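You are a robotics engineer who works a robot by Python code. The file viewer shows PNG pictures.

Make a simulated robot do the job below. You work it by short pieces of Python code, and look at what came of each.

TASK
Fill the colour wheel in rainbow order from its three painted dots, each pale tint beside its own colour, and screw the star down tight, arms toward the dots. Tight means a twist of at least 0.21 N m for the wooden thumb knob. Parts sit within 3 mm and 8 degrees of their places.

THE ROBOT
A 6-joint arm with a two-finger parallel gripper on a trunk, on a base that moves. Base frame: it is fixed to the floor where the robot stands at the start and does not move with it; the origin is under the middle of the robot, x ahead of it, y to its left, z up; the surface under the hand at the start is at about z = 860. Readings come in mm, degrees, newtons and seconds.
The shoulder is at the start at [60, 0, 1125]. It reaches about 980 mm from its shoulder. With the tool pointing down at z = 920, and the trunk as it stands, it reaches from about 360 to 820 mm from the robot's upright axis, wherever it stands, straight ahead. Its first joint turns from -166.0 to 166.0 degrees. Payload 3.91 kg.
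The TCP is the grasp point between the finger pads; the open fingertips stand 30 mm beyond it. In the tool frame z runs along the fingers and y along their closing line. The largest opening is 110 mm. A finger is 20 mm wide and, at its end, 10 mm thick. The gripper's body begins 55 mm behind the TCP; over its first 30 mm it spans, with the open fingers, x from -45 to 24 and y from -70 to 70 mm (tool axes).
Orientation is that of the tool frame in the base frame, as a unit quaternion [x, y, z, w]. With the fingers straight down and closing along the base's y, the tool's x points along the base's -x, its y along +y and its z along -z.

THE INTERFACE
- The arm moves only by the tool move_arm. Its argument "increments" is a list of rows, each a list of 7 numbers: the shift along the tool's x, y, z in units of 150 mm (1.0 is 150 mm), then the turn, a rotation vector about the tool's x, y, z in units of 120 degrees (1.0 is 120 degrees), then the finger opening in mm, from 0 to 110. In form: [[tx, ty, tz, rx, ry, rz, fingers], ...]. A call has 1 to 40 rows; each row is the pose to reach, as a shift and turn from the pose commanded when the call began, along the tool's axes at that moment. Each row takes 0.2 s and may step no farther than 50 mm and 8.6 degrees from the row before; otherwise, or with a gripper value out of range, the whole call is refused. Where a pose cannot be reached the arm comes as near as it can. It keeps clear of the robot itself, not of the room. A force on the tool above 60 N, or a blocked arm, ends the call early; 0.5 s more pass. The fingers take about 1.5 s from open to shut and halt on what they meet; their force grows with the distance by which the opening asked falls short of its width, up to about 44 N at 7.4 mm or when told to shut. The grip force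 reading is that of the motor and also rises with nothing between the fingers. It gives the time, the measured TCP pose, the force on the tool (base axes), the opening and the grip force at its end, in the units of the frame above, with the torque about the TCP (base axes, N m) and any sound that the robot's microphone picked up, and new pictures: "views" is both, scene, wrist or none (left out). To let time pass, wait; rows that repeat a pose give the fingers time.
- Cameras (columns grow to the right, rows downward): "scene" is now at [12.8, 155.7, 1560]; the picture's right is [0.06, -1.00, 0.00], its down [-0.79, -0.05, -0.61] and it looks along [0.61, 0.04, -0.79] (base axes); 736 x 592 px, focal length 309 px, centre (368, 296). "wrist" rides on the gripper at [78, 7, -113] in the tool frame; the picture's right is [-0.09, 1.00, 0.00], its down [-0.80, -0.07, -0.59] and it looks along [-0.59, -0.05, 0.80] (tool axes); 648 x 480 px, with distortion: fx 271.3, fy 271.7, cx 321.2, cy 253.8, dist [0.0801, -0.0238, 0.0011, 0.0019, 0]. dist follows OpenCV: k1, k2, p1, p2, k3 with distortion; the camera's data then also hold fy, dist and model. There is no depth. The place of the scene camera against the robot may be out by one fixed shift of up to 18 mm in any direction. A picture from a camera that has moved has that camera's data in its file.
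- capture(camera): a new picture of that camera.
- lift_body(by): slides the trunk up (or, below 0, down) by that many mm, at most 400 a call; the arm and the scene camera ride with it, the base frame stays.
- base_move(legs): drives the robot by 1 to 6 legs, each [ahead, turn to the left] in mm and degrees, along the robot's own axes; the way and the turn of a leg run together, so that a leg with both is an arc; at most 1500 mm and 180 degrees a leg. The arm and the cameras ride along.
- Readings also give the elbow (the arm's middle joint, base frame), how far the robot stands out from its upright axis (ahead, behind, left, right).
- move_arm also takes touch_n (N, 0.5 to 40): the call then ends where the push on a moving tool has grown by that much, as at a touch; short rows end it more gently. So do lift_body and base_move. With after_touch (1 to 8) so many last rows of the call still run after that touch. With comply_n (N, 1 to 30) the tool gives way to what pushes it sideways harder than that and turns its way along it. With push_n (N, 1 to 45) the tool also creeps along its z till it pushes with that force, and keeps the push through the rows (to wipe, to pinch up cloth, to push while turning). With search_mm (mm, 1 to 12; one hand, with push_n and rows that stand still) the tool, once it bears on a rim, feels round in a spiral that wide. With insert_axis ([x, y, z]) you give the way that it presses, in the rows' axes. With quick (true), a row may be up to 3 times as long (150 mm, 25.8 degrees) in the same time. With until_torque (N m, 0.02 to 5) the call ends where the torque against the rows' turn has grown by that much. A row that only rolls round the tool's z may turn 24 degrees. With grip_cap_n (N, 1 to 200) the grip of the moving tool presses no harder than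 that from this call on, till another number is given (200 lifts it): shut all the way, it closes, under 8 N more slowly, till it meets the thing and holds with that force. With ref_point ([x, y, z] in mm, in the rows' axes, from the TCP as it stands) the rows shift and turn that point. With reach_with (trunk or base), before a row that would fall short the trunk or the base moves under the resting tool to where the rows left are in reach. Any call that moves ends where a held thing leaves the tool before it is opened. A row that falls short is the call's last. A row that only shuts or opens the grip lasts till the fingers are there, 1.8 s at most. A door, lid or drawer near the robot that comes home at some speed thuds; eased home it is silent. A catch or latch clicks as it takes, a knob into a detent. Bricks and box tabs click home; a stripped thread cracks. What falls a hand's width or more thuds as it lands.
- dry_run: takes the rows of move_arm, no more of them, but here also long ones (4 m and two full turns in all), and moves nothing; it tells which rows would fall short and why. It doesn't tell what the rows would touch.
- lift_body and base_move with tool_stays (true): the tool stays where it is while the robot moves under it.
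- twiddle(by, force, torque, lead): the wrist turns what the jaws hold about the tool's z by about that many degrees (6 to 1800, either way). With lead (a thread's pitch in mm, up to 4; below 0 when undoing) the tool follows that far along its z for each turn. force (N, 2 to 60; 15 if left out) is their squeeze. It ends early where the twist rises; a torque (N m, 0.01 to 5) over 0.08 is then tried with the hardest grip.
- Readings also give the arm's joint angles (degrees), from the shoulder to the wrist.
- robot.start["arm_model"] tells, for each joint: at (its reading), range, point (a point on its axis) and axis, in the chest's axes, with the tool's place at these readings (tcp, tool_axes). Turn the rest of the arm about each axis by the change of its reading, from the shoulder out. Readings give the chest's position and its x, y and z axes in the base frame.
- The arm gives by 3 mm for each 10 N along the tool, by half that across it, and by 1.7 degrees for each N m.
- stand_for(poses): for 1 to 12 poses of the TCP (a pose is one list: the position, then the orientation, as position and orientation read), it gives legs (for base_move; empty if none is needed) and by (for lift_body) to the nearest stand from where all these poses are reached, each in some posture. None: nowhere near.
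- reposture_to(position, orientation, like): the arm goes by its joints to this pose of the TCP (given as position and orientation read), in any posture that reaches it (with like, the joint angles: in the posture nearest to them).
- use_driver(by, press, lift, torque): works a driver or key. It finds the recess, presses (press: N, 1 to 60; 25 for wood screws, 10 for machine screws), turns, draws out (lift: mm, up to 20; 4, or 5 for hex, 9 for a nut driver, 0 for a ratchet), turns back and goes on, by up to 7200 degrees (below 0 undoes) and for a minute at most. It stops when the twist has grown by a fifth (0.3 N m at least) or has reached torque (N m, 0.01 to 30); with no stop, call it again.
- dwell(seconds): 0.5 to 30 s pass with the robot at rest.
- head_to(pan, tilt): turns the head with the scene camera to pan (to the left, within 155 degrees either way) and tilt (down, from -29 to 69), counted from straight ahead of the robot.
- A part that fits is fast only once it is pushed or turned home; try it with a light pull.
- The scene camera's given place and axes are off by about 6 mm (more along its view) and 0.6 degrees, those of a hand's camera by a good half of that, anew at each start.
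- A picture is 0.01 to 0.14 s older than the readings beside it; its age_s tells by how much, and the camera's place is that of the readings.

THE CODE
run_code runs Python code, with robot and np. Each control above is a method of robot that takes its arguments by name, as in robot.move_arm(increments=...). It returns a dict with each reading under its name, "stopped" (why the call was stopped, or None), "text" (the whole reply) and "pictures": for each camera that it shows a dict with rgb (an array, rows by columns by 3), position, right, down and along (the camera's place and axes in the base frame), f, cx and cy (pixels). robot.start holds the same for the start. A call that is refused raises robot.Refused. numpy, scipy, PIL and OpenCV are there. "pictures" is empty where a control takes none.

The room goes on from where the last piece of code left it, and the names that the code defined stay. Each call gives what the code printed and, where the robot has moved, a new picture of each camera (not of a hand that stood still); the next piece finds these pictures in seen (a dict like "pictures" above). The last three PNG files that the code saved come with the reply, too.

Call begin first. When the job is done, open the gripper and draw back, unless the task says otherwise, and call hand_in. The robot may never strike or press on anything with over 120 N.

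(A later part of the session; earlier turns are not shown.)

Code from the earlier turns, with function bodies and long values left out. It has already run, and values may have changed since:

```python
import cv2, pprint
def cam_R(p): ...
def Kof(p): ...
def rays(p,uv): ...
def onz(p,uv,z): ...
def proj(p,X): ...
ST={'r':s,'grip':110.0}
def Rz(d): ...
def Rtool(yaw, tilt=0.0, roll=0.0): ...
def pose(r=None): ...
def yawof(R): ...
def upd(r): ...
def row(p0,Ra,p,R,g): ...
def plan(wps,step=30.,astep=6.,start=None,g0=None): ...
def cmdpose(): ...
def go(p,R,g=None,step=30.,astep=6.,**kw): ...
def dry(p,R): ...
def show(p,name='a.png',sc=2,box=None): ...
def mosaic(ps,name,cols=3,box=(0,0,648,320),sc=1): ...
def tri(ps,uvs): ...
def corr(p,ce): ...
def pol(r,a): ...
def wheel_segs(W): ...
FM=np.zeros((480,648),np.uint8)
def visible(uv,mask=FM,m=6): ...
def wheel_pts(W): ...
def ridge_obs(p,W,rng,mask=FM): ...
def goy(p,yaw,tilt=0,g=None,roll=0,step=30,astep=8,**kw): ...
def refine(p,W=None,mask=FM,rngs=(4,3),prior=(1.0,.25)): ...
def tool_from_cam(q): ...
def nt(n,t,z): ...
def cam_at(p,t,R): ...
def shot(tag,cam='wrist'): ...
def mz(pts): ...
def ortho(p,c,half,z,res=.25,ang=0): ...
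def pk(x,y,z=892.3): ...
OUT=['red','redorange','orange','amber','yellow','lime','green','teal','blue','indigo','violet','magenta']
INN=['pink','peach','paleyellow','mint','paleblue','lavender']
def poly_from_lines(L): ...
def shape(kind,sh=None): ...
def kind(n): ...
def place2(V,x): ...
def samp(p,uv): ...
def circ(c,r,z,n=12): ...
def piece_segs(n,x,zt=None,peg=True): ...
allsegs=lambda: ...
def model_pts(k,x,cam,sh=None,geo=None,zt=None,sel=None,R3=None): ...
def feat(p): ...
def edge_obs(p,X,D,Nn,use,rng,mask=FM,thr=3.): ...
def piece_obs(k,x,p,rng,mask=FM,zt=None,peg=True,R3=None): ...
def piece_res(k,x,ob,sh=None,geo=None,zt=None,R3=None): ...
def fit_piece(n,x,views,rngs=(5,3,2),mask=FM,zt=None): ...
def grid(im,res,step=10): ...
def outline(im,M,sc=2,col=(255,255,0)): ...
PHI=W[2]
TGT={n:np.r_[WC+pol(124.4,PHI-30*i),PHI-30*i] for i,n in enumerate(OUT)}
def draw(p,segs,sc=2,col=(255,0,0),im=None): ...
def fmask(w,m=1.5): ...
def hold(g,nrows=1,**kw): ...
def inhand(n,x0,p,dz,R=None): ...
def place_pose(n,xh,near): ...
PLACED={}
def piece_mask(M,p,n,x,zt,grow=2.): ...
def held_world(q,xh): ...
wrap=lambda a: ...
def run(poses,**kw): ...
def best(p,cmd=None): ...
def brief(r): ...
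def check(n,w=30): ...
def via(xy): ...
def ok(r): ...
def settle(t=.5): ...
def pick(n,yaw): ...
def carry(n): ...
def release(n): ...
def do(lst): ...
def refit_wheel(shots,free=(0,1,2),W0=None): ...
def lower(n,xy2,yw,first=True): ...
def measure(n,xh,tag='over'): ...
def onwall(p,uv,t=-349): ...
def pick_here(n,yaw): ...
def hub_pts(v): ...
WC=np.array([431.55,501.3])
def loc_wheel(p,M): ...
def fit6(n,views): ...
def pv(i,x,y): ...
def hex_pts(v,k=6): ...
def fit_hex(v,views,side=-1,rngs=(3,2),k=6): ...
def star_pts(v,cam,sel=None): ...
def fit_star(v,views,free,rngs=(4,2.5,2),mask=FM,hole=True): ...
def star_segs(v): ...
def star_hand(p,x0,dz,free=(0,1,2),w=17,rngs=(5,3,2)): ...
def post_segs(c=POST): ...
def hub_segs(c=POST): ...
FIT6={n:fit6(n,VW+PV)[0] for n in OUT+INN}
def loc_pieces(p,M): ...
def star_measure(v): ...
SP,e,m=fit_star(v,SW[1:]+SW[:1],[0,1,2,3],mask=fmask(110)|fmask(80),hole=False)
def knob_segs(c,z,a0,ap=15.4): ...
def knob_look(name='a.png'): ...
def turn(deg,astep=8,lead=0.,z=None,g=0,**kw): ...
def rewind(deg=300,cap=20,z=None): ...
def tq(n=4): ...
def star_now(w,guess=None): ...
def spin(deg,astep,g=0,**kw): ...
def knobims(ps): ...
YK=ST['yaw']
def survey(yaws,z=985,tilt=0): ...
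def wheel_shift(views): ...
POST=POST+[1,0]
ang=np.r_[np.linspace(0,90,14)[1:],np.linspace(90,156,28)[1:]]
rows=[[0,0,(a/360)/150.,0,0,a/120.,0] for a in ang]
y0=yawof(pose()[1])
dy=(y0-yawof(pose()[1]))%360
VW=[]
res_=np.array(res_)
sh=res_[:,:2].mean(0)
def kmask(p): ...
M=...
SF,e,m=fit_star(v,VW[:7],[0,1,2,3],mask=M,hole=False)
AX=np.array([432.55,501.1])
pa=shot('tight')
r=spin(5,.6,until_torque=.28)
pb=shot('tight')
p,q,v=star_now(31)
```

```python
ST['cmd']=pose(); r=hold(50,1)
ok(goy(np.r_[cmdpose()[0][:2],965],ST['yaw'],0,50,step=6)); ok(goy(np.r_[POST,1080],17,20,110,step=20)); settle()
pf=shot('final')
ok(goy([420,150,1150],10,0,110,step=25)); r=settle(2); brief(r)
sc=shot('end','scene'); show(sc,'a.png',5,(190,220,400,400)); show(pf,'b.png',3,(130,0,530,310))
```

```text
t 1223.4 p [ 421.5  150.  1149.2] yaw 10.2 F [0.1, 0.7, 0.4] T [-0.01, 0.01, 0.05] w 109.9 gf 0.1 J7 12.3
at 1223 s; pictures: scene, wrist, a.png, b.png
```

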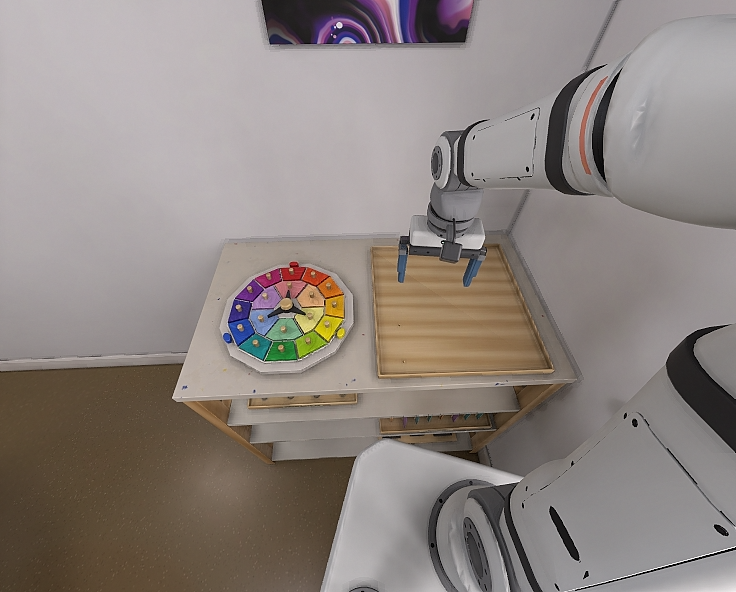

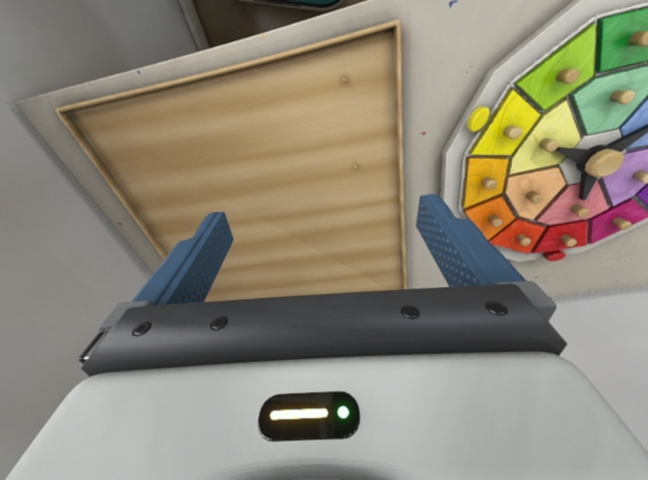

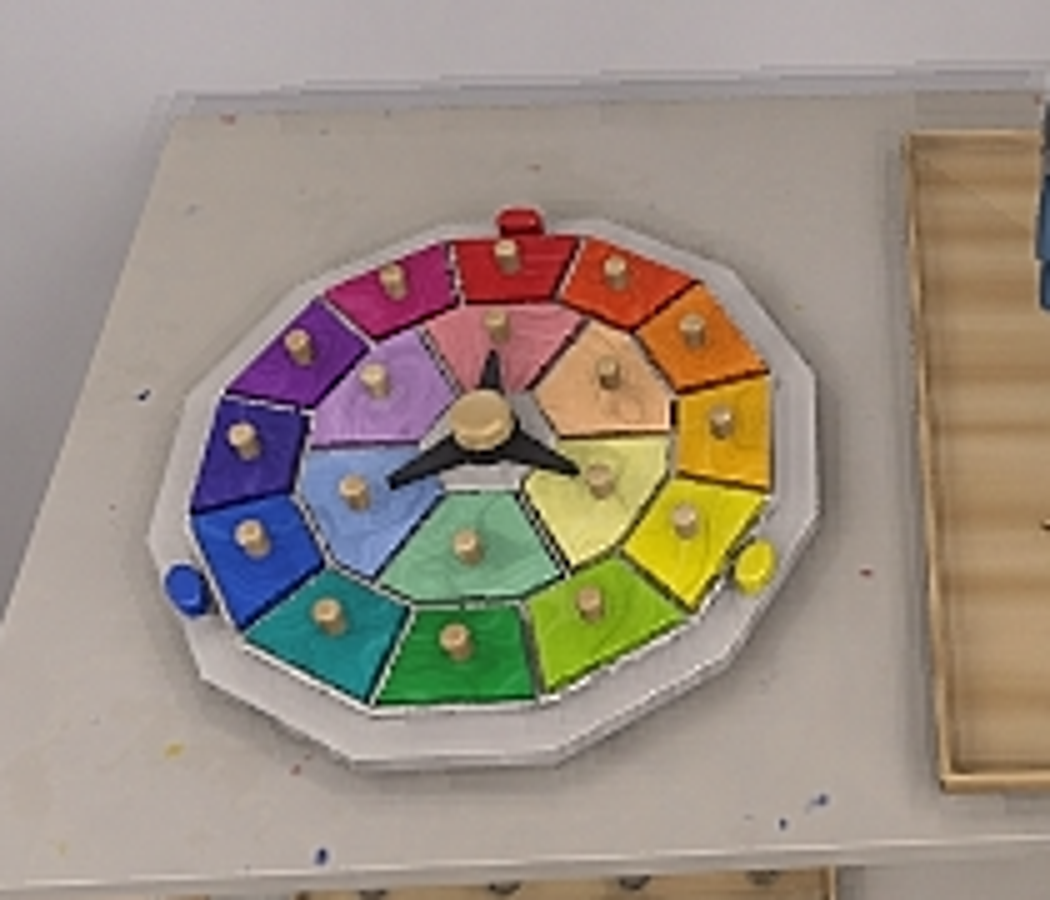

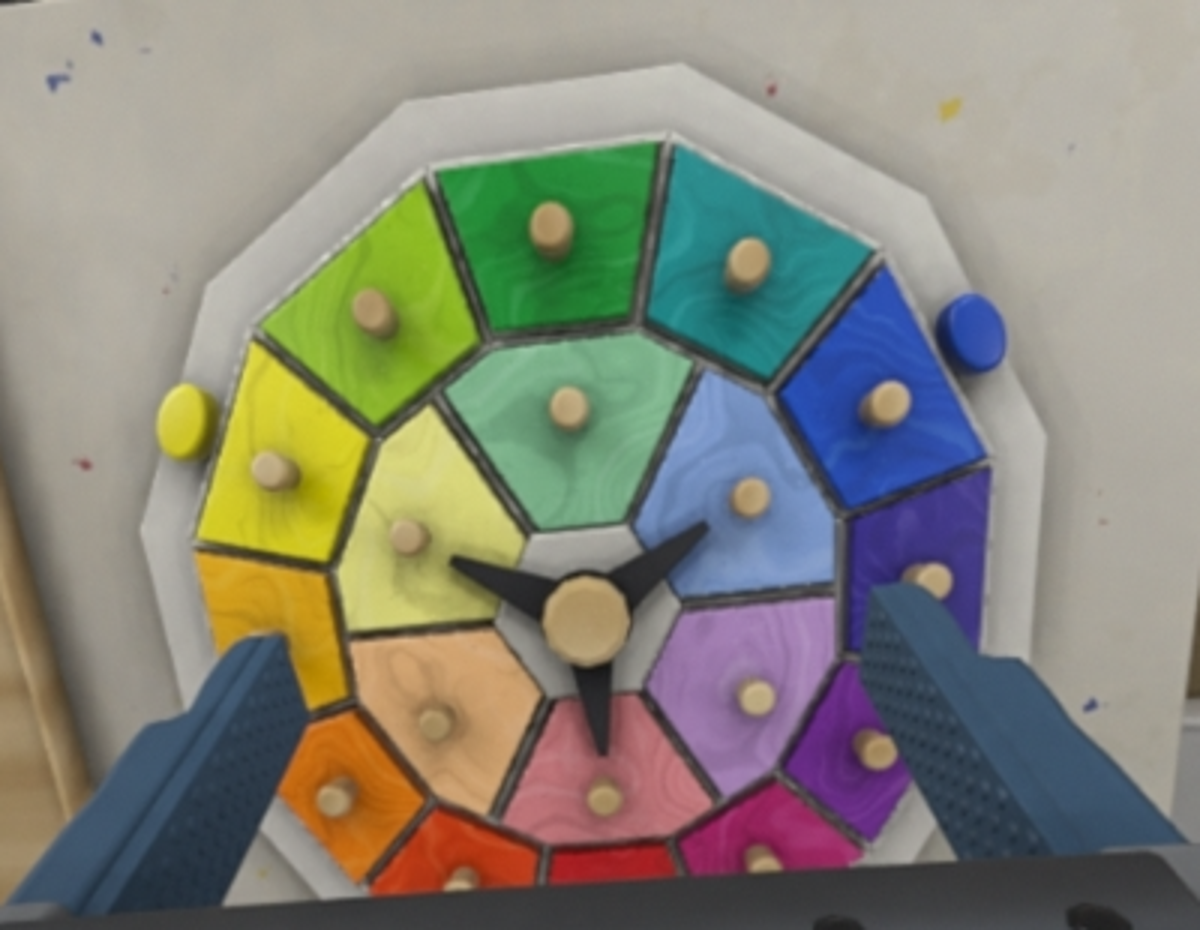

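Request:
hand_in()

```text
Handed in.
```

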